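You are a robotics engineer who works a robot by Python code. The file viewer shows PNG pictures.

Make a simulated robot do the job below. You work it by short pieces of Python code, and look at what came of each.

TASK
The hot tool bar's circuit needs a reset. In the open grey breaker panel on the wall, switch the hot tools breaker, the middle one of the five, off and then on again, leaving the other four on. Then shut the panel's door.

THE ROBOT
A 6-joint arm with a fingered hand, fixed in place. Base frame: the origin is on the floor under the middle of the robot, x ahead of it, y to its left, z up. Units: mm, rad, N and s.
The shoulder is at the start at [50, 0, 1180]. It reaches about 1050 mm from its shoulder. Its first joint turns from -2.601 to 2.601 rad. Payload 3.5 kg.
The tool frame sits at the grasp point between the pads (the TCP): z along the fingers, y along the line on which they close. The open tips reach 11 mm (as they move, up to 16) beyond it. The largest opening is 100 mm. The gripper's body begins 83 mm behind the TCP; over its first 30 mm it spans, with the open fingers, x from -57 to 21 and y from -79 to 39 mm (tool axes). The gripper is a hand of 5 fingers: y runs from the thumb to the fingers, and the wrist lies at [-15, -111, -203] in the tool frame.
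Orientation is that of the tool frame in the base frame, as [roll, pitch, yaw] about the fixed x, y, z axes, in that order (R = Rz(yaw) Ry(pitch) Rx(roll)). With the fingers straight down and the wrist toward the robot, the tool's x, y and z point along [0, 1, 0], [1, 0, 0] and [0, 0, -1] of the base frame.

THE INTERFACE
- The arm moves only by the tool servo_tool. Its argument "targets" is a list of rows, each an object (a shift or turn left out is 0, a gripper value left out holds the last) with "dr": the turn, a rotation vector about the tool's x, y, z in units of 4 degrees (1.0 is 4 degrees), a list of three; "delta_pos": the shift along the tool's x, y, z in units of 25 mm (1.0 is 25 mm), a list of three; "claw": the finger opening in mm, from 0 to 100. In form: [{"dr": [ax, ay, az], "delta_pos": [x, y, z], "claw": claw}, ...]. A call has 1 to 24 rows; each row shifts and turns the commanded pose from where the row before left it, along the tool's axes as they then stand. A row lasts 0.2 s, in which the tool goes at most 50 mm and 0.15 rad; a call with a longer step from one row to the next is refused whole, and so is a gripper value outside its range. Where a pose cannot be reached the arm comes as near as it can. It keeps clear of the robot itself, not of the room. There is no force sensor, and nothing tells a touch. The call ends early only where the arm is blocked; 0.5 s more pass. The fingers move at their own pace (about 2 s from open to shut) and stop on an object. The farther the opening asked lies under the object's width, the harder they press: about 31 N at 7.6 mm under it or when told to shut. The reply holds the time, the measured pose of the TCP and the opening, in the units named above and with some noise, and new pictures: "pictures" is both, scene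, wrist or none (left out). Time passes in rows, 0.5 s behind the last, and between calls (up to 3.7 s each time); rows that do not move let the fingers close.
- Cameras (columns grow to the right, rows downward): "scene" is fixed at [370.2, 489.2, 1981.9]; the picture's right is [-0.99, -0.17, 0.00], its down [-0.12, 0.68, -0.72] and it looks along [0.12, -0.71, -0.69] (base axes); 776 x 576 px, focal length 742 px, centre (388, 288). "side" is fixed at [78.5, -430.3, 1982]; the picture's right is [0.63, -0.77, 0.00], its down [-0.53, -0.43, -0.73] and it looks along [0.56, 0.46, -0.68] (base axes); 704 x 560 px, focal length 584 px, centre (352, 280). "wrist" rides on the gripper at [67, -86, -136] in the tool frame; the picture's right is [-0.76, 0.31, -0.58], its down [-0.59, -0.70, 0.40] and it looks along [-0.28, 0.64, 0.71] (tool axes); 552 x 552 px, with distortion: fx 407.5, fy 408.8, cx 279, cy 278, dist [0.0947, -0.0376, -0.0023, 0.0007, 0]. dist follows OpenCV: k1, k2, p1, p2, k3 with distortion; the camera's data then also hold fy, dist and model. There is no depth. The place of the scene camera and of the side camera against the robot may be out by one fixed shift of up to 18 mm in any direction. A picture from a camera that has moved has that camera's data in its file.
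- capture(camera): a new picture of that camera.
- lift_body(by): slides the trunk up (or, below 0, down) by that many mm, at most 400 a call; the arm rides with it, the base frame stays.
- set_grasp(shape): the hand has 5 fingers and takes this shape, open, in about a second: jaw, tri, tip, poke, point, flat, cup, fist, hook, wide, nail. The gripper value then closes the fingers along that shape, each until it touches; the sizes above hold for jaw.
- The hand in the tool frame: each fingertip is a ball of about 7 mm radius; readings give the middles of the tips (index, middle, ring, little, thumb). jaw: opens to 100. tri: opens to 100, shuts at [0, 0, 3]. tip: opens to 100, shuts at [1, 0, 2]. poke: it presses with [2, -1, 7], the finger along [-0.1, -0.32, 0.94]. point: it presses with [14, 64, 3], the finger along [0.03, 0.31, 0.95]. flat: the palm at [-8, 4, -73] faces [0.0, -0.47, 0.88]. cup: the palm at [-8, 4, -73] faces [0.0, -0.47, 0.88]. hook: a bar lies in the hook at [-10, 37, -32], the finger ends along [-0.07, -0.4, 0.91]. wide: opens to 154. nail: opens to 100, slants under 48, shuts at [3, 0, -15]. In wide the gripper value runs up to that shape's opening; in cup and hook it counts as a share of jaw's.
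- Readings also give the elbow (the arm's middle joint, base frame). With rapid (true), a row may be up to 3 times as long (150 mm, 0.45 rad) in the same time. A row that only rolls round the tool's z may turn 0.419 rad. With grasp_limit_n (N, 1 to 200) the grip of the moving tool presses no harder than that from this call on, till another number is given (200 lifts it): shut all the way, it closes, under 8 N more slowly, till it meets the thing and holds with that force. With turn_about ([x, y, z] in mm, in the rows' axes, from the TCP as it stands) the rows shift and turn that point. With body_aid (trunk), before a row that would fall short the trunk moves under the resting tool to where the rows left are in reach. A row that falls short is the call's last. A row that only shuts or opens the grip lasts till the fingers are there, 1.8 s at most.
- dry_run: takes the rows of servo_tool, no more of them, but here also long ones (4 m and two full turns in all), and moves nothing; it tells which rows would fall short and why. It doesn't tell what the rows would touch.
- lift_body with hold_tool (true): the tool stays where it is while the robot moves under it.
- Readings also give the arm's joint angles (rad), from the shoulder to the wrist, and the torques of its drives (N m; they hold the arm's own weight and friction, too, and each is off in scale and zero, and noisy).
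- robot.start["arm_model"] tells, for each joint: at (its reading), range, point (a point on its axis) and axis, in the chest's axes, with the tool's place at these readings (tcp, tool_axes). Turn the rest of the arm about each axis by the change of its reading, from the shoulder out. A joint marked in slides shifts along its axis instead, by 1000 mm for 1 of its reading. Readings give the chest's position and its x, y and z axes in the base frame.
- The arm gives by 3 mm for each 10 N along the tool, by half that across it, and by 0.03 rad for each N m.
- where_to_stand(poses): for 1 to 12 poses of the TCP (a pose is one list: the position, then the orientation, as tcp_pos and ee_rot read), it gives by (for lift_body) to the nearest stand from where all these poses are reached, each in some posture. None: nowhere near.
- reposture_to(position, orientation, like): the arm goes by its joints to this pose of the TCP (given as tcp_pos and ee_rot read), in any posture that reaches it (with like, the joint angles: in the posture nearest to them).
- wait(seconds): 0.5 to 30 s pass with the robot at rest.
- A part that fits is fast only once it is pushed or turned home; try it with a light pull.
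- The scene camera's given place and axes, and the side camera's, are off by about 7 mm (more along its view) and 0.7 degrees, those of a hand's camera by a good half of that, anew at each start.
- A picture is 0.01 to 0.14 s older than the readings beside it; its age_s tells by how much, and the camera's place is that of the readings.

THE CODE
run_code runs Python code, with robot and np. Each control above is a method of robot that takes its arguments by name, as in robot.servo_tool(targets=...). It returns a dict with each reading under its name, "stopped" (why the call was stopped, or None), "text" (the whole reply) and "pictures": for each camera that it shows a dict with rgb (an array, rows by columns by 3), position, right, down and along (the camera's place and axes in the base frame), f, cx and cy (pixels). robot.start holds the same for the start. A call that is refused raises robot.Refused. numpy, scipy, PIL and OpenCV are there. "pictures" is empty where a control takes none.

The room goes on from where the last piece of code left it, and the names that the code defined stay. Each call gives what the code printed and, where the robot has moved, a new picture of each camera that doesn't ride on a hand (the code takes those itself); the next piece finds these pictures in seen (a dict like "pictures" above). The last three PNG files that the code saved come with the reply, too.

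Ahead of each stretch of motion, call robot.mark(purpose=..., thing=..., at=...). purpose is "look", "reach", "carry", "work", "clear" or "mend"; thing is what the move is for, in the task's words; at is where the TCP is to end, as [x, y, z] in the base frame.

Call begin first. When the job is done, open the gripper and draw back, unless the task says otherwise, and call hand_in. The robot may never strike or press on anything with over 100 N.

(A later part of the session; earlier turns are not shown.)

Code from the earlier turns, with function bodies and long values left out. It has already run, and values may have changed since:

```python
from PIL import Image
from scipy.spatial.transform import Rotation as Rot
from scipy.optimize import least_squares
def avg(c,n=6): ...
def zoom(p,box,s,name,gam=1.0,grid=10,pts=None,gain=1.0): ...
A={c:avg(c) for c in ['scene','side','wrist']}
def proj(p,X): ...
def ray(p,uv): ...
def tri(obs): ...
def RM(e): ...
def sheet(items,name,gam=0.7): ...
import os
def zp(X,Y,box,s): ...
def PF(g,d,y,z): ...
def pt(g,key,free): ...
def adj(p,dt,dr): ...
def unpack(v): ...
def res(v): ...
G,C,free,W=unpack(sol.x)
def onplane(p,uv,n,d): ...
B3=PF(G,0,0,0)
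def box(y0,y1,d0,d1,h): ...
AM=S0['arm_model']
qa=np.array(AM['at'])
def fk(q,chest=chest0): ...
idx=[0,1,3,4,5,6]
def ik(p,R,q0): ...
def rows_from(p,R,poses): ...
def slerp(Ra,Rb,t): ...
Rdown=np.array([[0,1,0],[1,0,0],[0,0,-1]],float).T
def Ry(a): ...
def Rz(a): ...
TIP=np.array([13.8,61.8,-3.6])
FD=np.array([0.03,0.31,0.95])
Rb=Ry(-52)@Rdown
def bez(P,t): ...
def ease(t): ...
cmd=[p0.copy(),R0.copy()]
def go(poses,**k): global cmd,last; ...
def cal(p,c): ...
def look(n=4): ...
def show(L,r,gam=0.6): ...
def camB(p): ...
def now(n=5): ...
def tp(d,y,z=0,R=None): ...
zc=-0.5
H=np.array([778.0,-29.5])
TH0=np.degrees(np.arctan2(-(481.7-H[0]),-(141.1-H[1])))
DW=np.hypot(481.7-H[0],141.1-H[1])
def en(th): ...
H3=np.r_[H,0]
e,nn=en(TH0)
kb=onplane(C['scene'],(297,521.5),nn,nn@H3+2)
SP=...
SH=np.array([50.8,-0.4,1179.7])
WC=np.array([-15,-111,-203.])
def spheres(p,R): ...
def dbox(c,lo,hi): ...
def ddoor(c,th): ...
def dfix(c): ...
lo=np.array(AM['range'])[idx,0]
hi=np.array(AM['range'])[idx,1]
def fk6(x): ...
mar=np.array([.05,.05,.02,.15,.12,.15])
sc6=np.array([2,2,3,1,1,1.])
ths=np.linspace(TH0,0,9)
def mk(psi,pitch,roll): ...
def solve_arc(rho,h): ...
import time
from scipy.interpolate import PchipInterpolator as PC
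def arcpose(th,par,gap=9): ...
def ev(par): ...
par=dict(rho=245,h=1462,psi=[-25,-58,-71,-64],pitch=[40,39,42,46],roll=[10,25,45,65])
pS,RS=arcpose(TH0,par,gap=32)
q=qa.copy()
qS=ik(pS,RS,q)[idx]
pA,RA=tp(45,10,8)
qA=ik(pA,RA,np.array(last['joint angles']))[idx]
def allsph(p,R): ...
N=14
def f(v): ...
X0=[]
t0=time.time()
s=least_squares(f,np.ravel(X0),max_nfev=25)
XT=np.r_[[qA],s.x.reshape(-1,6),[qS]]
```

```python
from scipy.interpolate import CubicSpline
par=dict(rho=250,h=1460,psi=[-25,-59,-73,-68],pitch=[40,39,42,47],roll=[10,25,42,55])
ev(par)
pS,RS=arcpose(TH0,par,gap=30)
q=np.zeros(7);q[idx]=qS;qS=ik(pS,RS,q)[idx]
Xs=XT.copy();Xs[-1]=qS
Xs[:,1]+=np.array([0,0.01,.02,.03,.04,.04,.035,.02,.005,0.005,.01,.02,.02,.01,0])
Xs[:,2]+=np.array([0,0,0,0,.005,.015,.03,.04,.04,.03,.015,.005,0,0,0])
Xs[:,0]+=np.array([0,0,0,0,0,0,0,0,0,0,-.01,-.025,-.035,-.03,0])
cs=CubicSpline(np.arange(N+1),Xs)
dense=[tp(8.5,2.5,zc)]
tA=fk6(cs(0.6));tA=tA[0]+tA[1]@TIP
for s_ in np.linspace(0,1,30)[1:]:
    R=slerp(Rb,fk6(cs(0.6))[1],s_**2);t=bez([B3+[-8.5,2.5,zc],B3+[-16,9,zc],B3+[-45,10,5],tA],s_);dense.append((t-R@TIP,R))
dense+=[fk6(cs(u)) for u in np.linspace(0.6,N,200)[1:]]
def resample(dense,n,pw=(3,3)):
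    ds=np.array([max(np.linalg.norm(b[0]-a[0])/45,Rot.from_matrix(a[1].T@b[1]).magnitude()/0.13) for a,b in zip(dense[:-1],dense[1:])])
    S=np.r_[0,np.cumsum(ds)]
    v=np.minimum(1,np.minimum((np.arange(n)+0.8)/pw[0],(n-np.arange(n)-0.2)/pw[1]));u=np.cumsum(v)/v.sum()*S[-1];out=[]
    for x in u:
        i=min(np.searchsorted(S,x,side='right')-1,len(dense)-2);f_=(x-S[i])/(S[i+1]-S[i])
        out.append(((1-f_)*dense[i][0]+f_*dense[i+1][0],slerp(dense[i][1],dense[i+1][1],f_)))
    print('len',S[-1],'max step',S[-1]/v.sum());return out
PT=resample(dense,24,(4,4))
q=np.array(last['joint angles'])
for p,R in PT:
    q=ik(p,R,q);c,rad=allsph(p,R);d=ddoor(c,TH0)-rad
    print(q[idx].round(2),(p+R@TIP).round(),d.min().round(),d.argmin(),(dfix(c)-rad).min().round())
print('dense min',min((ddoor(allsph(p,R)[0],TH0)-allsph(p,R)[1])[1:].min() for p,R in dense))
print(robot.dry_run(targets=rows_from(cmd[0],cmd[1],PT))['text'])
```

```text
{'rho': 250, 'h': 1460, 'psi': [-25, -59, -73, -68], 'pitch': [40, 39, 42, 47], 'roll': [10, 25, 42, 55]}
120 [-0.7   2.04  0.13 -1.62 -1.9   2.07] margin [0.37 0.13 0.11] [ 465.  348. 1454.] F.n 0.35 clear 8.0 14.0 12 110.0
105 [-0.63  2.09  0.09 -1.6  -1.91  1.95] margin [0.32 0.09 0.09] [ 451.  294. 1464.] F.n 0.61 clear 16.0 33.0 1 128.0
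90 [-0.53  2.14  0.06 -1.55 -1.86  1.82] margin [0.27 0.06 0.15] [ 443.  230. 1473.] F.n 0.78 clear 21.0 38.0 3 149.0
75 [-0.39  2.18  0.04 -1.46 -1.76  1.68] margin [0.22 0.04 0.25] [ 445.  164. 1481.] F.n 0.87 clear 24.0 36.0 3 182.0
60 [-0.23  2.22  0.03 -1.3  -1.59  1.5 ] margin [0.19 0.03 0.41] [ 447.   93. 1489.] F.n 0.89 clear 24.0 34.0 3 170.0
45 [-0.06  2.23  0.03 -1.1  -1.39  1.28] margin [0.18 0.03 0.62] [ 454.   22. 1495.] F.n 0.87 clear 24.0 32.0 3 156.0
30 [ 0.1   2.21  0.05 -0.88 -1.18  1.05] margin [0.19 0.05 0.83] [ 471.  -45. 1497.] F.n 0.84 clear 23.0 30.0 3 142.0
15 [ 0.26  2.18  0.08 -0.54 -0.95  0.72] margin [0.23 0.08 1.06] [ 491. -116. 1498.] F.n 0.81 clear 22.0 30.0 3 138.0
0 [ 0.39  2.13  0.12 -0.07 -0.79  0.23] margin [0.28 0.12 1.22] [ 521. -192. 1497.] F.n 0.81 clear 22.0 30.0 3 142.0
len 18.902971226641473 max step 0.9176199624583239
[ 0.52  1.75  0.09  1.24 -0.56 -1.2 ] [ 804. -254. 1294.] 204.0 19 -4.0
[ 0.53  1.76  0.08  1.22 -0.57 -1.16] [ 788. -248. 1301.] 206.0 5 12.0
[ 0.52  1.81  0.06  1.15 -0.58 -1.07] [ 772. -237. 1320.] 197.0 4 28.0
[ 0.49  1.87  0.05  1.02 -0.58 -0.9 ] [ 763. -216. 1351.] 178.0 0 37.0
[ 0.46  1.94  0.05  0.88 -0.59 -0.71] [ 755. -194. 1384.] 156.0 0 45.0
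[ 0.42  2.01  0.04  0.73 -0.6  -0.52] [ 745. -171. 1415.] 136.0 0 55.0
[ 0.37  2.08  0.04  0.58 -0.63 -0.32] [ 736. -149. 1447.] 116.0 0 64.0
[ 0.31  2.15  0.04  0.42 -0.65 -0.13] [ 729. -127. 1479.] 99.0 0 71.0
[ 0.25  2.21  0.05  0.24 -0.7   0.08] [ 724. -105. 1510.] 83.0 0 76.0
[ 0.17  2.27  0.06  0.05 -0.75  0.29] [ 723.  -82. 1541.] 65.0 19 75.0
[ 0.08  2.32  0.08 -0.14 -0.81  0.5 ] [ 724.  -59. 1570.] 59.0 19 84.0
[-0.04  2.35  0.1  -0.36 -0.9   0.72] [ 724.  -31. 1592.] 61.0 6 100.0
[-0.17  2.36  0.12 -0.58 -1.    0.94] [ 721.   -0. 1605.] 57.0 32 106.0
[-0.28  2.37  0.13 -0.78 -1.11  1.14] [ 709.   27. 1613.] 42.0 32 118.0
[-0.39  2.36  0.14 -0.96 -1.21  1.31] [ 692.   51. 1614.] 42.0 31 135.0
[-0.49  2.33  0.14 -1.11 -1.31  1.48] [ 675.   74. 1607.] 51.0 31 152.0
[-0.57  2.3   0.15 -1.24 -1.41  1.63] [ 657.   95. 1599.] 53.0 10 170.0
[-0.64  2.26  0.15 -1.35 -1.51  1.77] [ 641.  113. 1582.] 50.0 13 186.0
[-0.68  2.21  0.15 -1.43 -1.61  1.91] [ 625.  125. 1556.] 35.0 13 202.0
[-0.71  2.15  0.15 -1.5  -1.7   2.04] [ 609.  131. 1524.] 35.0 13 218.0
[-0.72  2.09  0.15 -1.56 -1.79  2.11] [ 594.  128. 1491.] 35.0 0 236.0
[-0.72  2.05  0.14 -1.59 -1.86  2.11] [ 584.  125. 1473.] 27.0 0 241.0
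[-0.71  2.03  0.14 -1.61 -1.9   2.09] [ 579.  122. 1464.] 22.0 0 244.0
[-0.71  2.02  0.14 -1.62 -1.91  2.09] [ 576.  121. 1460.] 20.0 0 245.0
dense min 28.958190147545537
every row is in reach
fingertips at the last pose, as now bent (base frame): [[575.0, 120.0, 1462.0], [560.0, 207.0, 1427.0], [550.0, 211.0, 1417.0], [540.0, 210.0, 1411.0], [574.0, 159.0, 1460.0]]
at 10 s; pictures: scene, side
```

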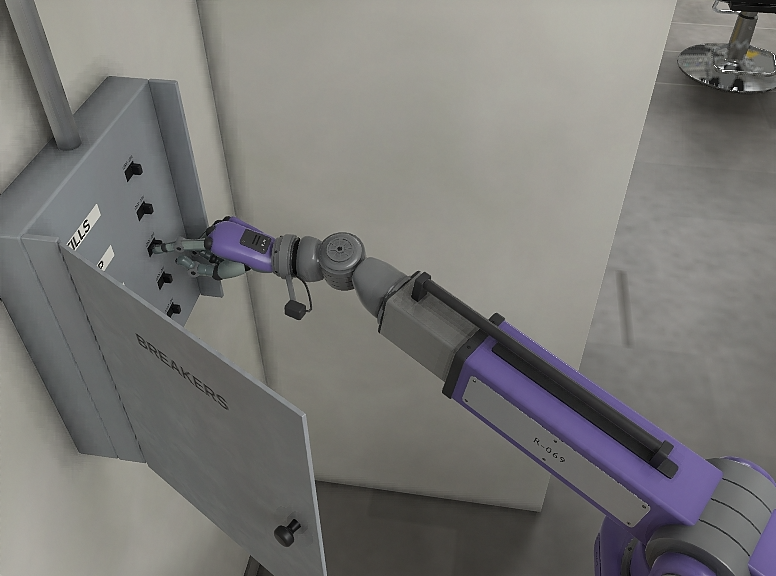

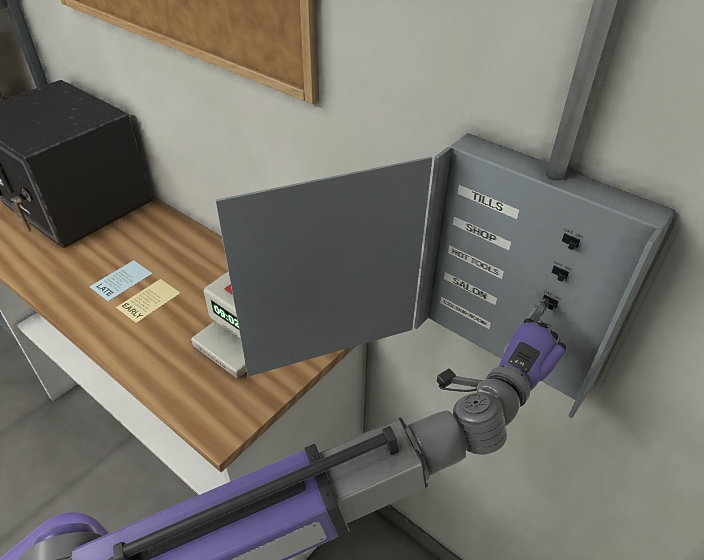

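```python
robot.mark(purpose='reach',thing="breaker panel's door",at=[float(v) for v in PT[-1][0]])
go(PT)
L5=look(); r5=last
a=zoom(L5['side'],(510,220,600,370),6,'z.png',0.7); b=zoom(L5['scene'],(110,150,200,330),5,'z.png',0.7); c_=zoom(A['scene'],(110,150,200,330),5,'z.png',0.7)
S=Image.new('RGB',(1440,900));S.paste(a,(0,0));S.paste(b,(540,0));S.paste(c_,(990,0));S.save('z.png')
Image.fromarray(L5['wrist']['rgb'].astype(np.uint8)).save('w.png')
```

```text
clock: 15.9
tcp_pos: [592.5, 170.0, 1426.0]
ee_rot: [2.391, -0.957, 0.246]
finger_gap: 93.0
shape: point
fingertips: [[13.9, 61.9, -3.9], [-9.7, -18.7, -45.5], [-23.6, -21.8, -50.3], [-34.0, -20.3, -55.2], [18.5, 29.6, -24.5]]
joint angles: [-0.71, 2.03, 0.0, 0.143, -1.62, -1.904, 2.084]
joint torques: [-2.0, 15.32, -0.16, 12.75, -0.47, 0.47, 0.2]
elbow: [404.1, 306.0, 1414.2]
joints allow a turn about the tool's z of: [0.175, -1.396]
trunk travel left (down, up): [-675.0, 35.0]
chest position: [0.5, 1.9, 1179.2]
chest axes: [[1.0, 0.0, -0.0004], [0.0, 1.0, -0.0014], [0.0004, 0.0014, 1.0]]
err [-1.191  0.314  3.065] [-0.002 -0.006  0.004] index [ 574.905  121.653 1463.323] rel [-245.327  381.684  169.798]
at 16 s; pictures: scene, side, z.png, w.png
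```

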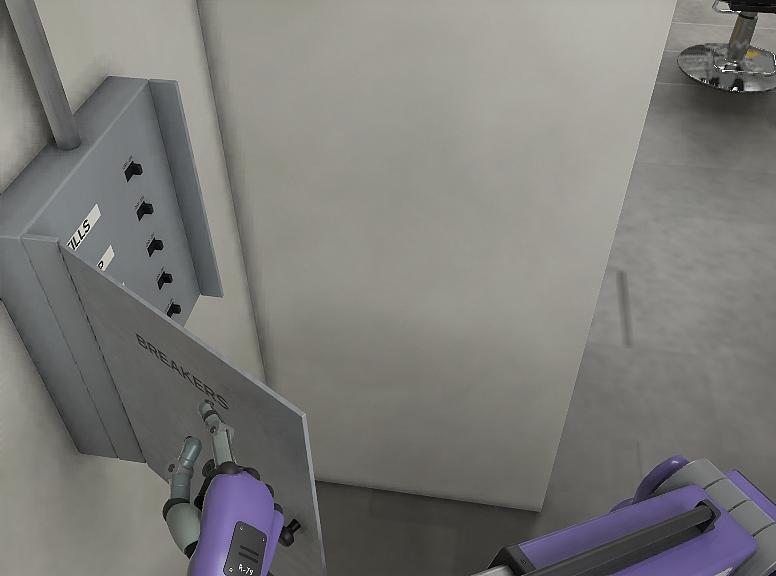

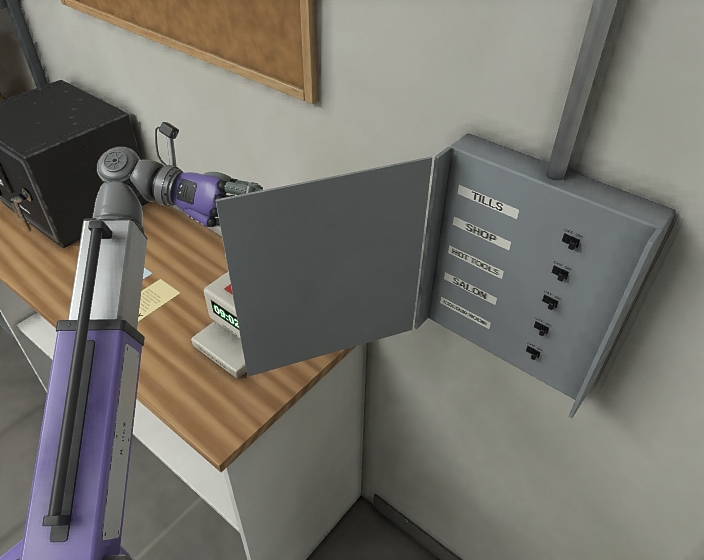

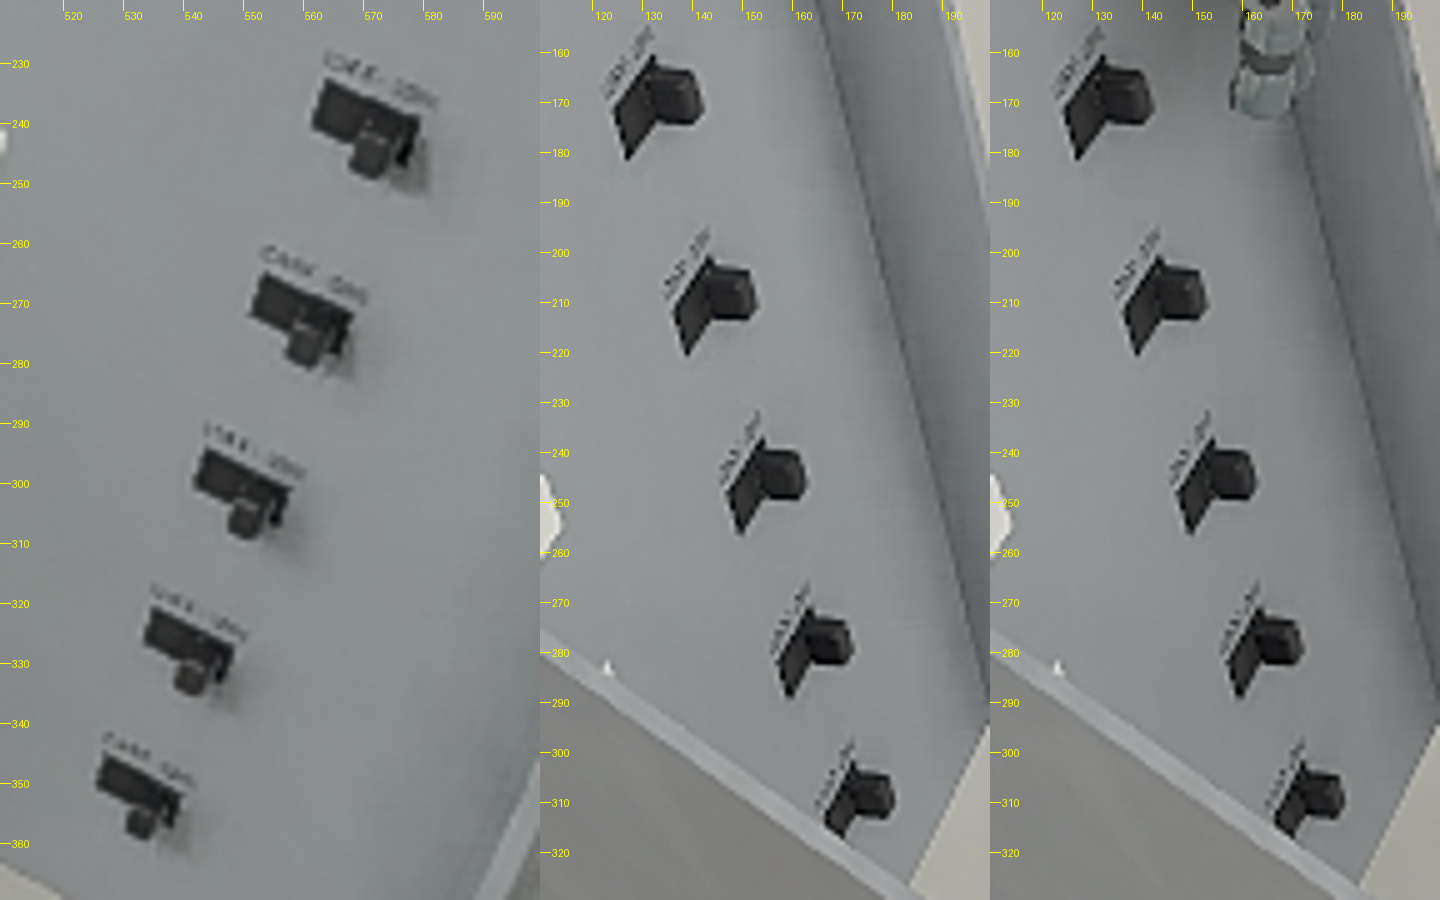

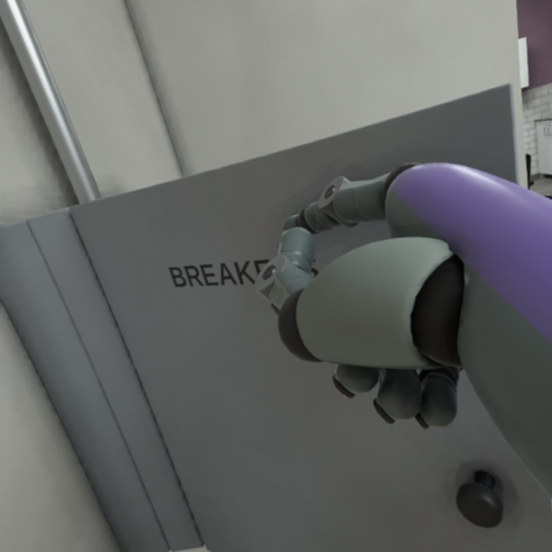

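```python
n=22
v=np.minimum(1,np.minimum((np.arange(n)+2.2)/4.5,(n-np.arange(n)+0.3)/5));u=np.cumsum(v)/v.sum()
TE=5
PA=[arcpose(TH0,par,23),arcpose(TH0,par,13)]+[arcpose(TH0+1-(TH0+1-TE)*x,par,9) for x in u]
rows=rows_from(cmd[0],cmd[1],PA)
print([round(np.linalg.norm(r['delta_pos'])*25) for r in rows],[round(np.linalg.norm(r['dr'])*0.0698,2) for r in rows])
d=robot.dry_run(targets=rows);print(d['text'],PA[-1][0]+PA[-1][1]@TIP)
if 'every row is in reach' in d['text']:
    robot.mark(purpose='work',thing="breaker panel's door (push shut)",at=[float(v) for v in PA[-1][0]])
    go(PA)
    L6=look(); r6=last
    zoom(L6['scene'],(0,50,300,480),3,'sc.png',0.7,grid=20);zoom(L6['side'],(400,120,704,440),4,'si.png',0.7,grid=20)
    Image.fromarray(L6['wrist']['rgb'].astype(np.uint8)).save('w.png')
```

```text
[7, 10, 12, 19, 25, 26, 26, 26, 26, 26, 26, 25, 25, 25, 25, 25, 25, 24, 24, 24, 21, 16, 11, 6] [np.float64(0.0), np.float64(0.0), np.float64(0.01), np.float64(0.03), np.float64(0.04), np.float64(0.04), np.float64(0.04), np.float64(0.04), np.float64(0.04), np.float64(0.04), np.float64(0.05), np.float64(0.06), np.float64(0.07), np.float64(0.07), np.float64(0.08), np.float64(0.08), np.float64(0.08), np.float64(0.09), np.float64(0.1), np.float64(0.11), np.float64(0.1), np.float64(0.08), np.float64(0.06), np.float64(0.03)]
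every row is in reach
fingertips at the last pose, as now bent (base frame): [[746.0, -278.0, 1461.0], [661.0, -246.0, 1437.0], [649.0, -254.0, 1437.0], [641.0, -263.0, 1439.0], [717.0, -254.0, 1457.0]] [ 747.245 -277.764 1460.   ]
clock: 21.7
tcp_pos: [704.5, -257.7, 1415.5]
ee_rot: [2.453, -0.201, 0.994]
finger_gap: 93.0
shape: point
fingertips: [[13.9, 61.9, -3.9], [-9.7, -18.7, -45.5], [-23.6, -21.8, -50.3], [-34.0, -20.3, -55.2], [18.5, 29.6, -24.5]]
joint angles: [0.351, 2.15, 0.0, 0.101, -0.234, -0.827, 0.408]
joint torques: [-2.43, 14.68, 0.02, 15.17, 0.26, 0.98, 0.25]
elbow: [425.5, -137.6, 1442.7]
joints allow a turn about the tool's z of: [2.094, -2.793]
trunk travel left (down, up): [-675.0, 35.0]
chest position: [1.2, 0.1, 1180.7]
chest axes: [[1.0, 0.0, -0.0006], [0.0, 1.0, -0.0003], [0.0006, 0.0003, 1.0]]
err [-1.831 -0.449 -0.593] [ 0.001 -0.002  0.001] index [ 745.303 -278.083 1459.768] rel [-74.929 -18.052 166.243]
at 22 s; pictures: scene, side, sc.png, si.png, w.png
```

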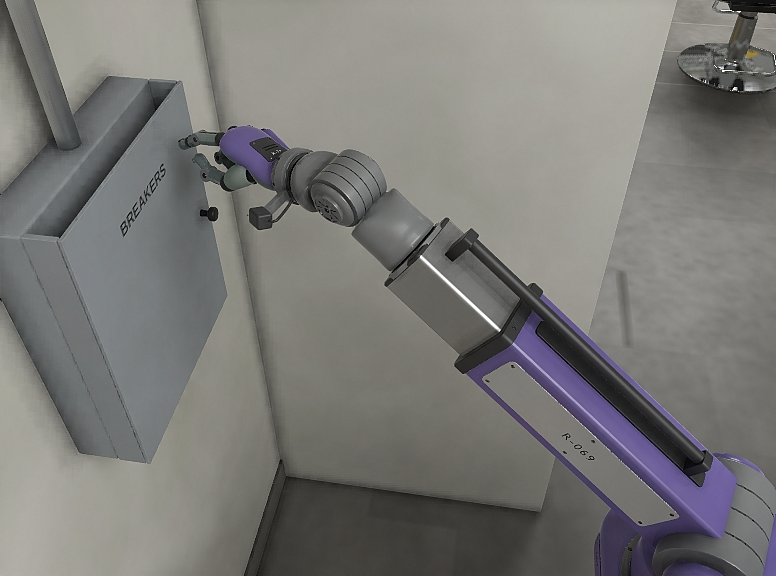

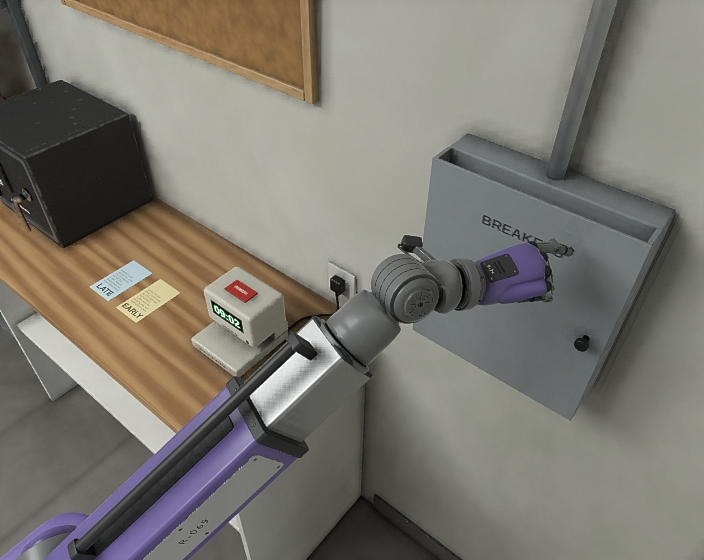

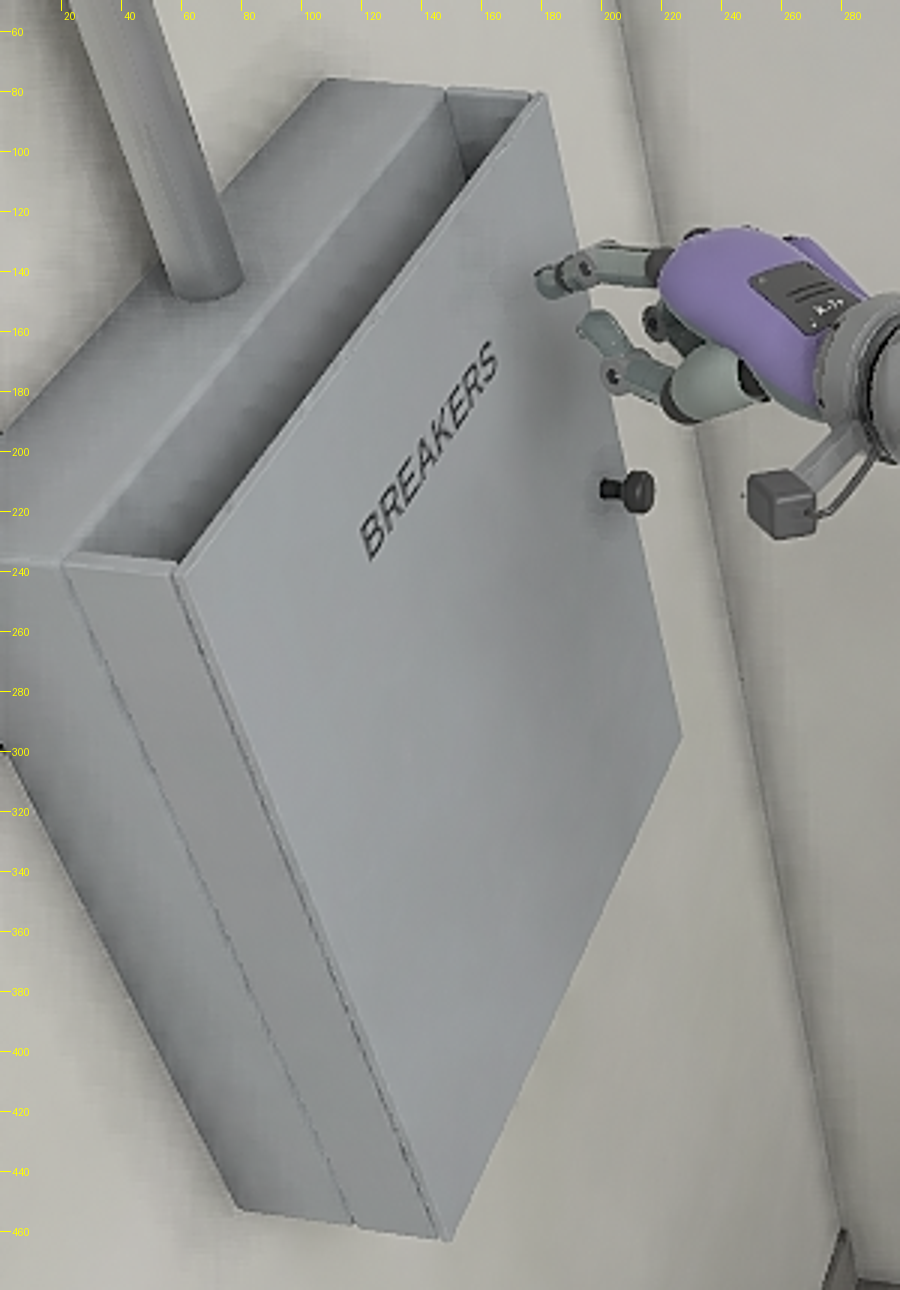

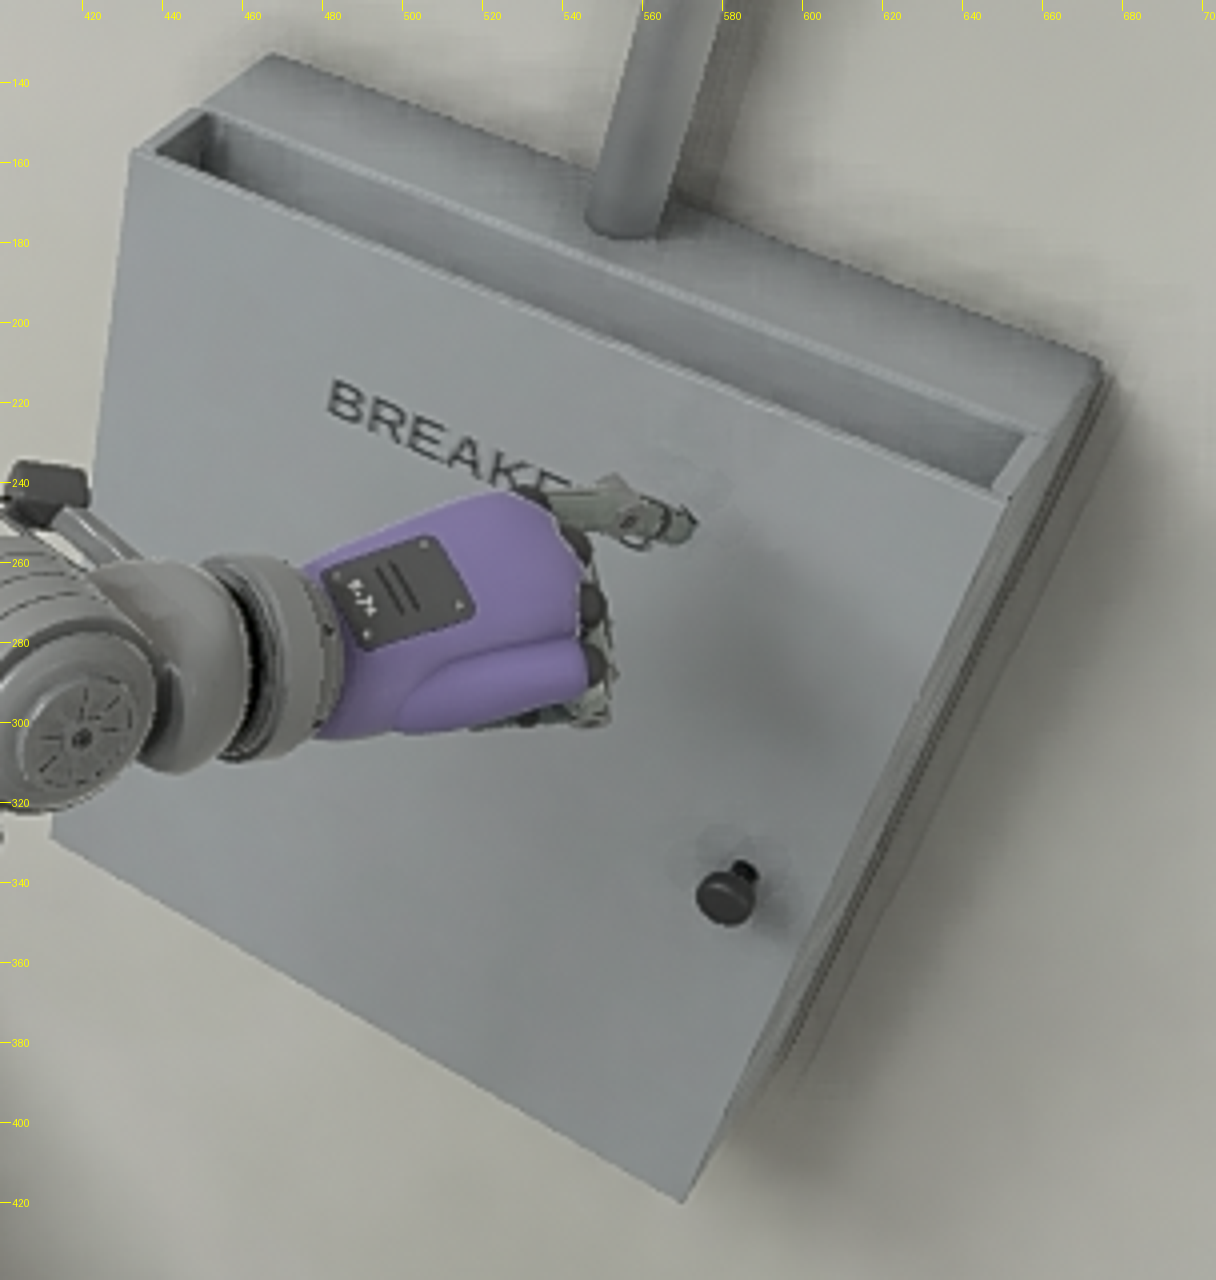

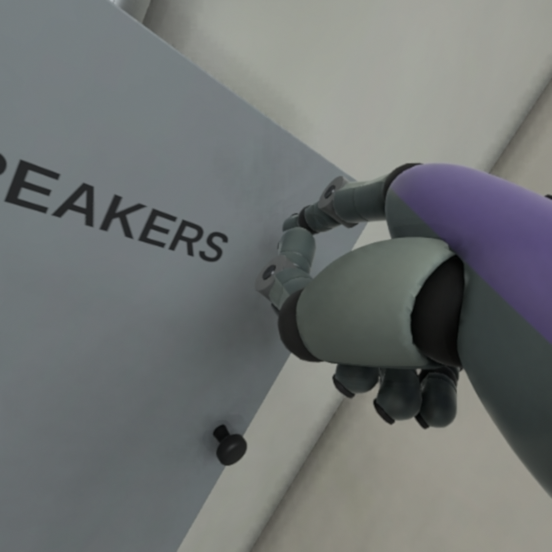

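```python
L6=look(8)
sc,si=L6['scene'],L6['side']
sheet([(sc,(177,84),10),(sc,(224,294),10),(sc,(59,241),10),(sc,(147,461),10),(si,(650,243),10),(si,(571,416),10),(si,(435,156),10),(A['scene'],(177,84),10)],'z.png')
for th in [0,0.5,1,2]:
    e,n=en(th);X=H3+DW*e+2*n
    print(th,proj(sc,[X+[0,0,1499],X+[0,0,1101]]).round(1).tolist(),proj(si,[X+[0,0,1499],X+[0,0,1101]]).round(1).tolist())
```

```text
0 [[180.7, 79.8], [226.1, 293.4]] [[652.8, 246.5], [571.4, 419.9]]
0.5 [[182.9, 80.0], [227.7, 293.6]] [[652.0, 247.6], [570.6, 421.0]]
1 [[185.0, 80.2], [229.4, 293.8]] [[651.2, 248.7], [569.9, 422.1]]
2 [[189.2, 80.6], [232.7, 294.2]] [[649.5, 250.9], [568.4, 424.3]]
at 22 s; pictures: t.png, z.png
```

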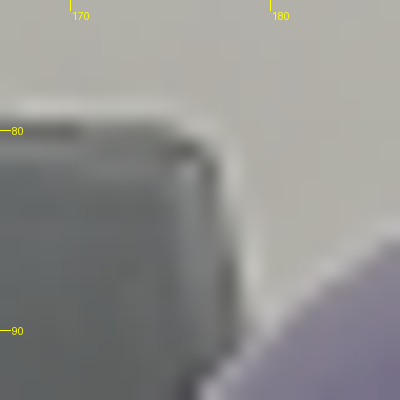

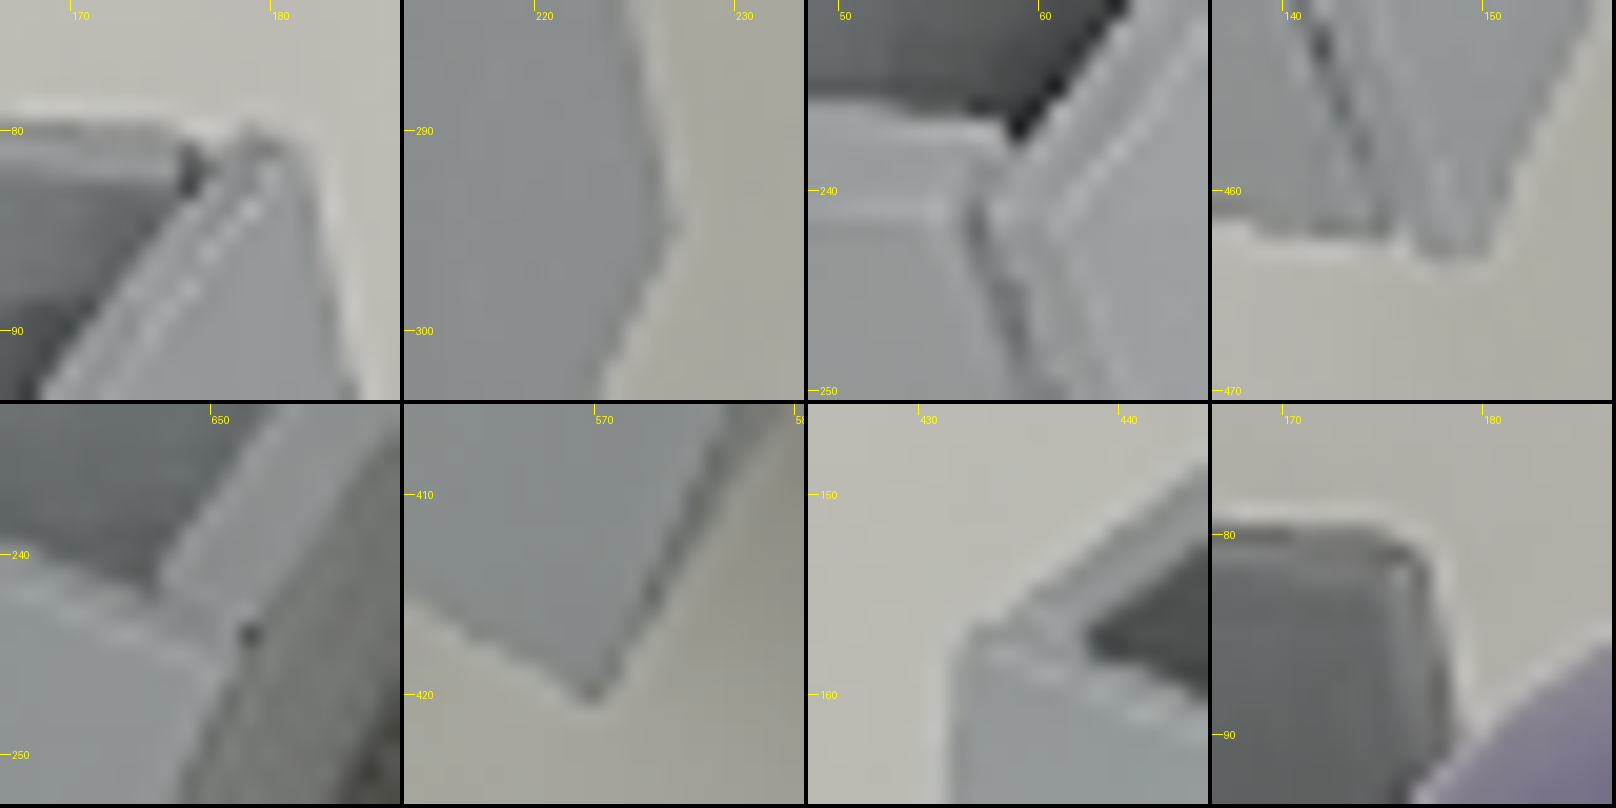

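```python
n=7
PB=[(cmd[0]+ease(i/n)*np.array([-115,-15,10]),cmd[1]) for i in range(1,n+1)]
rows=rows_from(cmd[0],cmd[1],PB)
for r_ in rows: r_['claw']=100
d=robot.dry_run(targets=rows);print(d['text'])
if 'every row is in reach' in d['text']:
    robot.mark(purpose='clear',thing="breaker panel's door",at=[float(v) for v in PB[-1][0]])
    last=robot.servo_tool(targets=rows);cmd=list(PB[-1]);print(last['text'])
    L7=look(6);sc,si=L7['scene'],L7['side']
    sheet([(sc,(177,84),10),(sc,(224,294),10),(si,(650,243),10),(si,(571,416),10)],'z.png');os.remove('t.png')
```

```text
every row is in reach
fingertips at the last pose, as now bent (base frame): [[631.0, -293.0, 1471.0], [546.0, -261.0, 1447.0], [534.0, -269.0, 1447.0], [526.0, -278.0, 1449.0], [602.0, -269.0, 1467.0]]
clock: 23.5
tcp_pos: [591.3, -271.6, 1427.1]
ee_rot: [2.453, -0.202, 0.999]
finger_gap: 93.0
shape: point
fingertips: [[13.9, 61.9, -3.9], [-9.7, -18.7, -45.5], [-23.6, -21.8, -50.3], [-34.0, -20.3, -55.2], [18.5, 29.6, -24.5]]
joint angles: [0.489, 2.274, 0.0, 0.028, -0.047, -0.934, 0.244]
joint torques: [-2.3, 12.18, -0.01, 17.98, 0.37, 0.97, 0.24]
elbow: [326.9, -144.6, 1446.9]
joints allow a turn about the tool's z of: [1.92, -2.443]
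trunk travel left (down, up): [-675.0, 35.0]
chest position: [0.8, 0.0, 1180.7]
chest axes: [[1.0, 0.0, -0.0003], [0.0, 1.0, -0.0002], [0.0003, 0.0002, 1.0]]
at 23 s; pictures: scene, side, z.png
```

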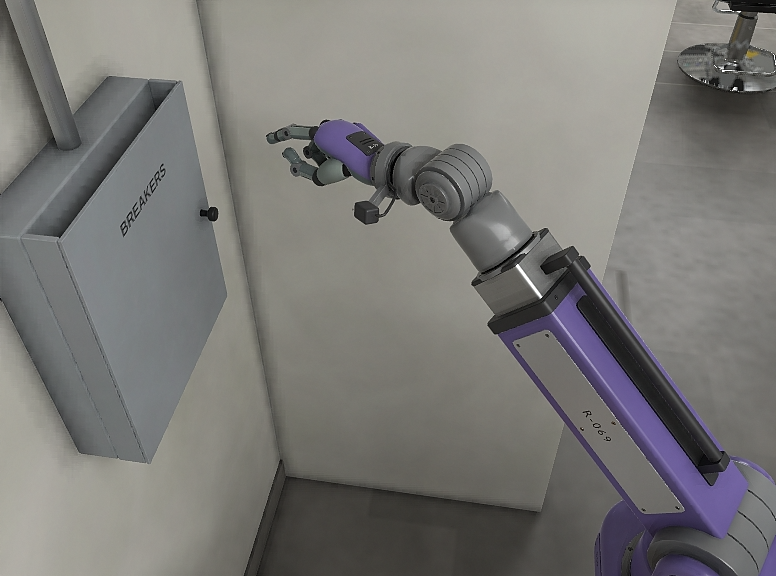

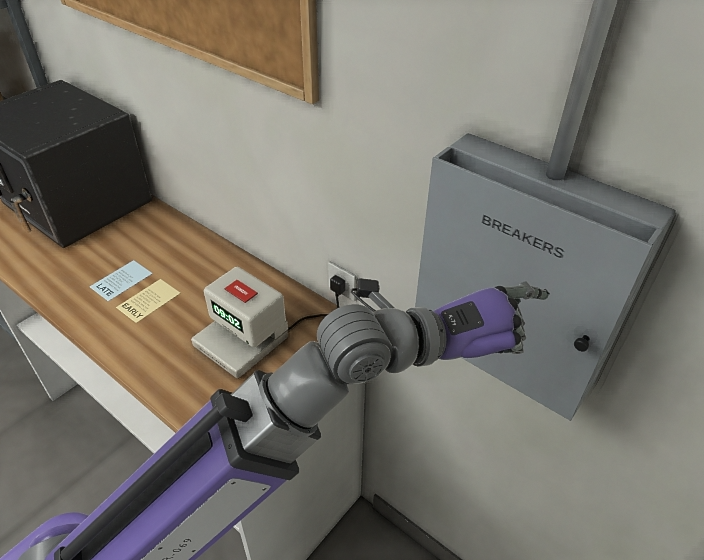

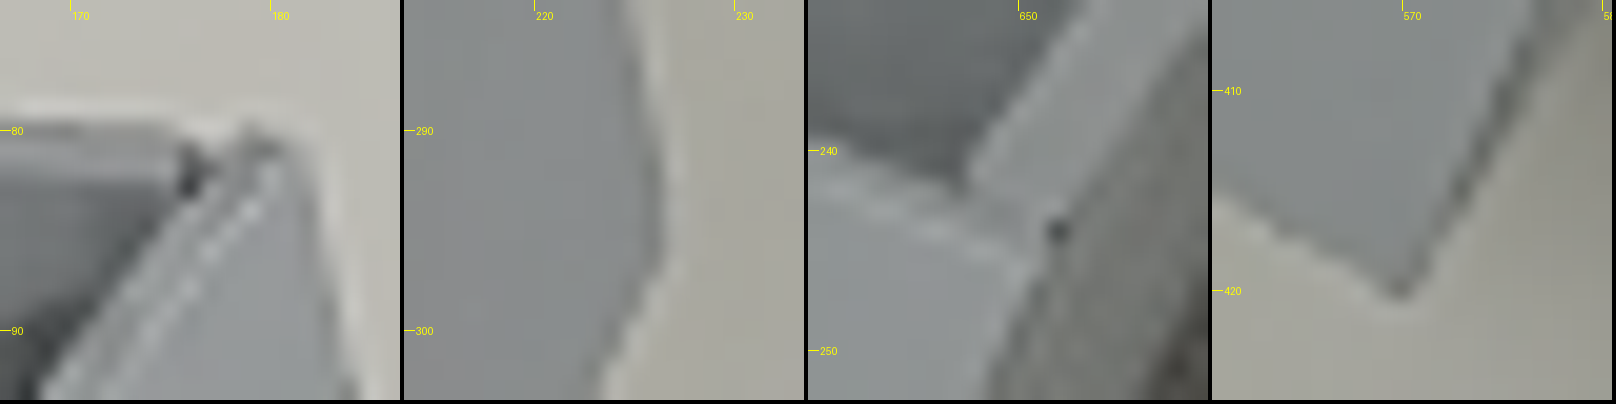

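Request:
hand_in()

```text
Handed in.
```

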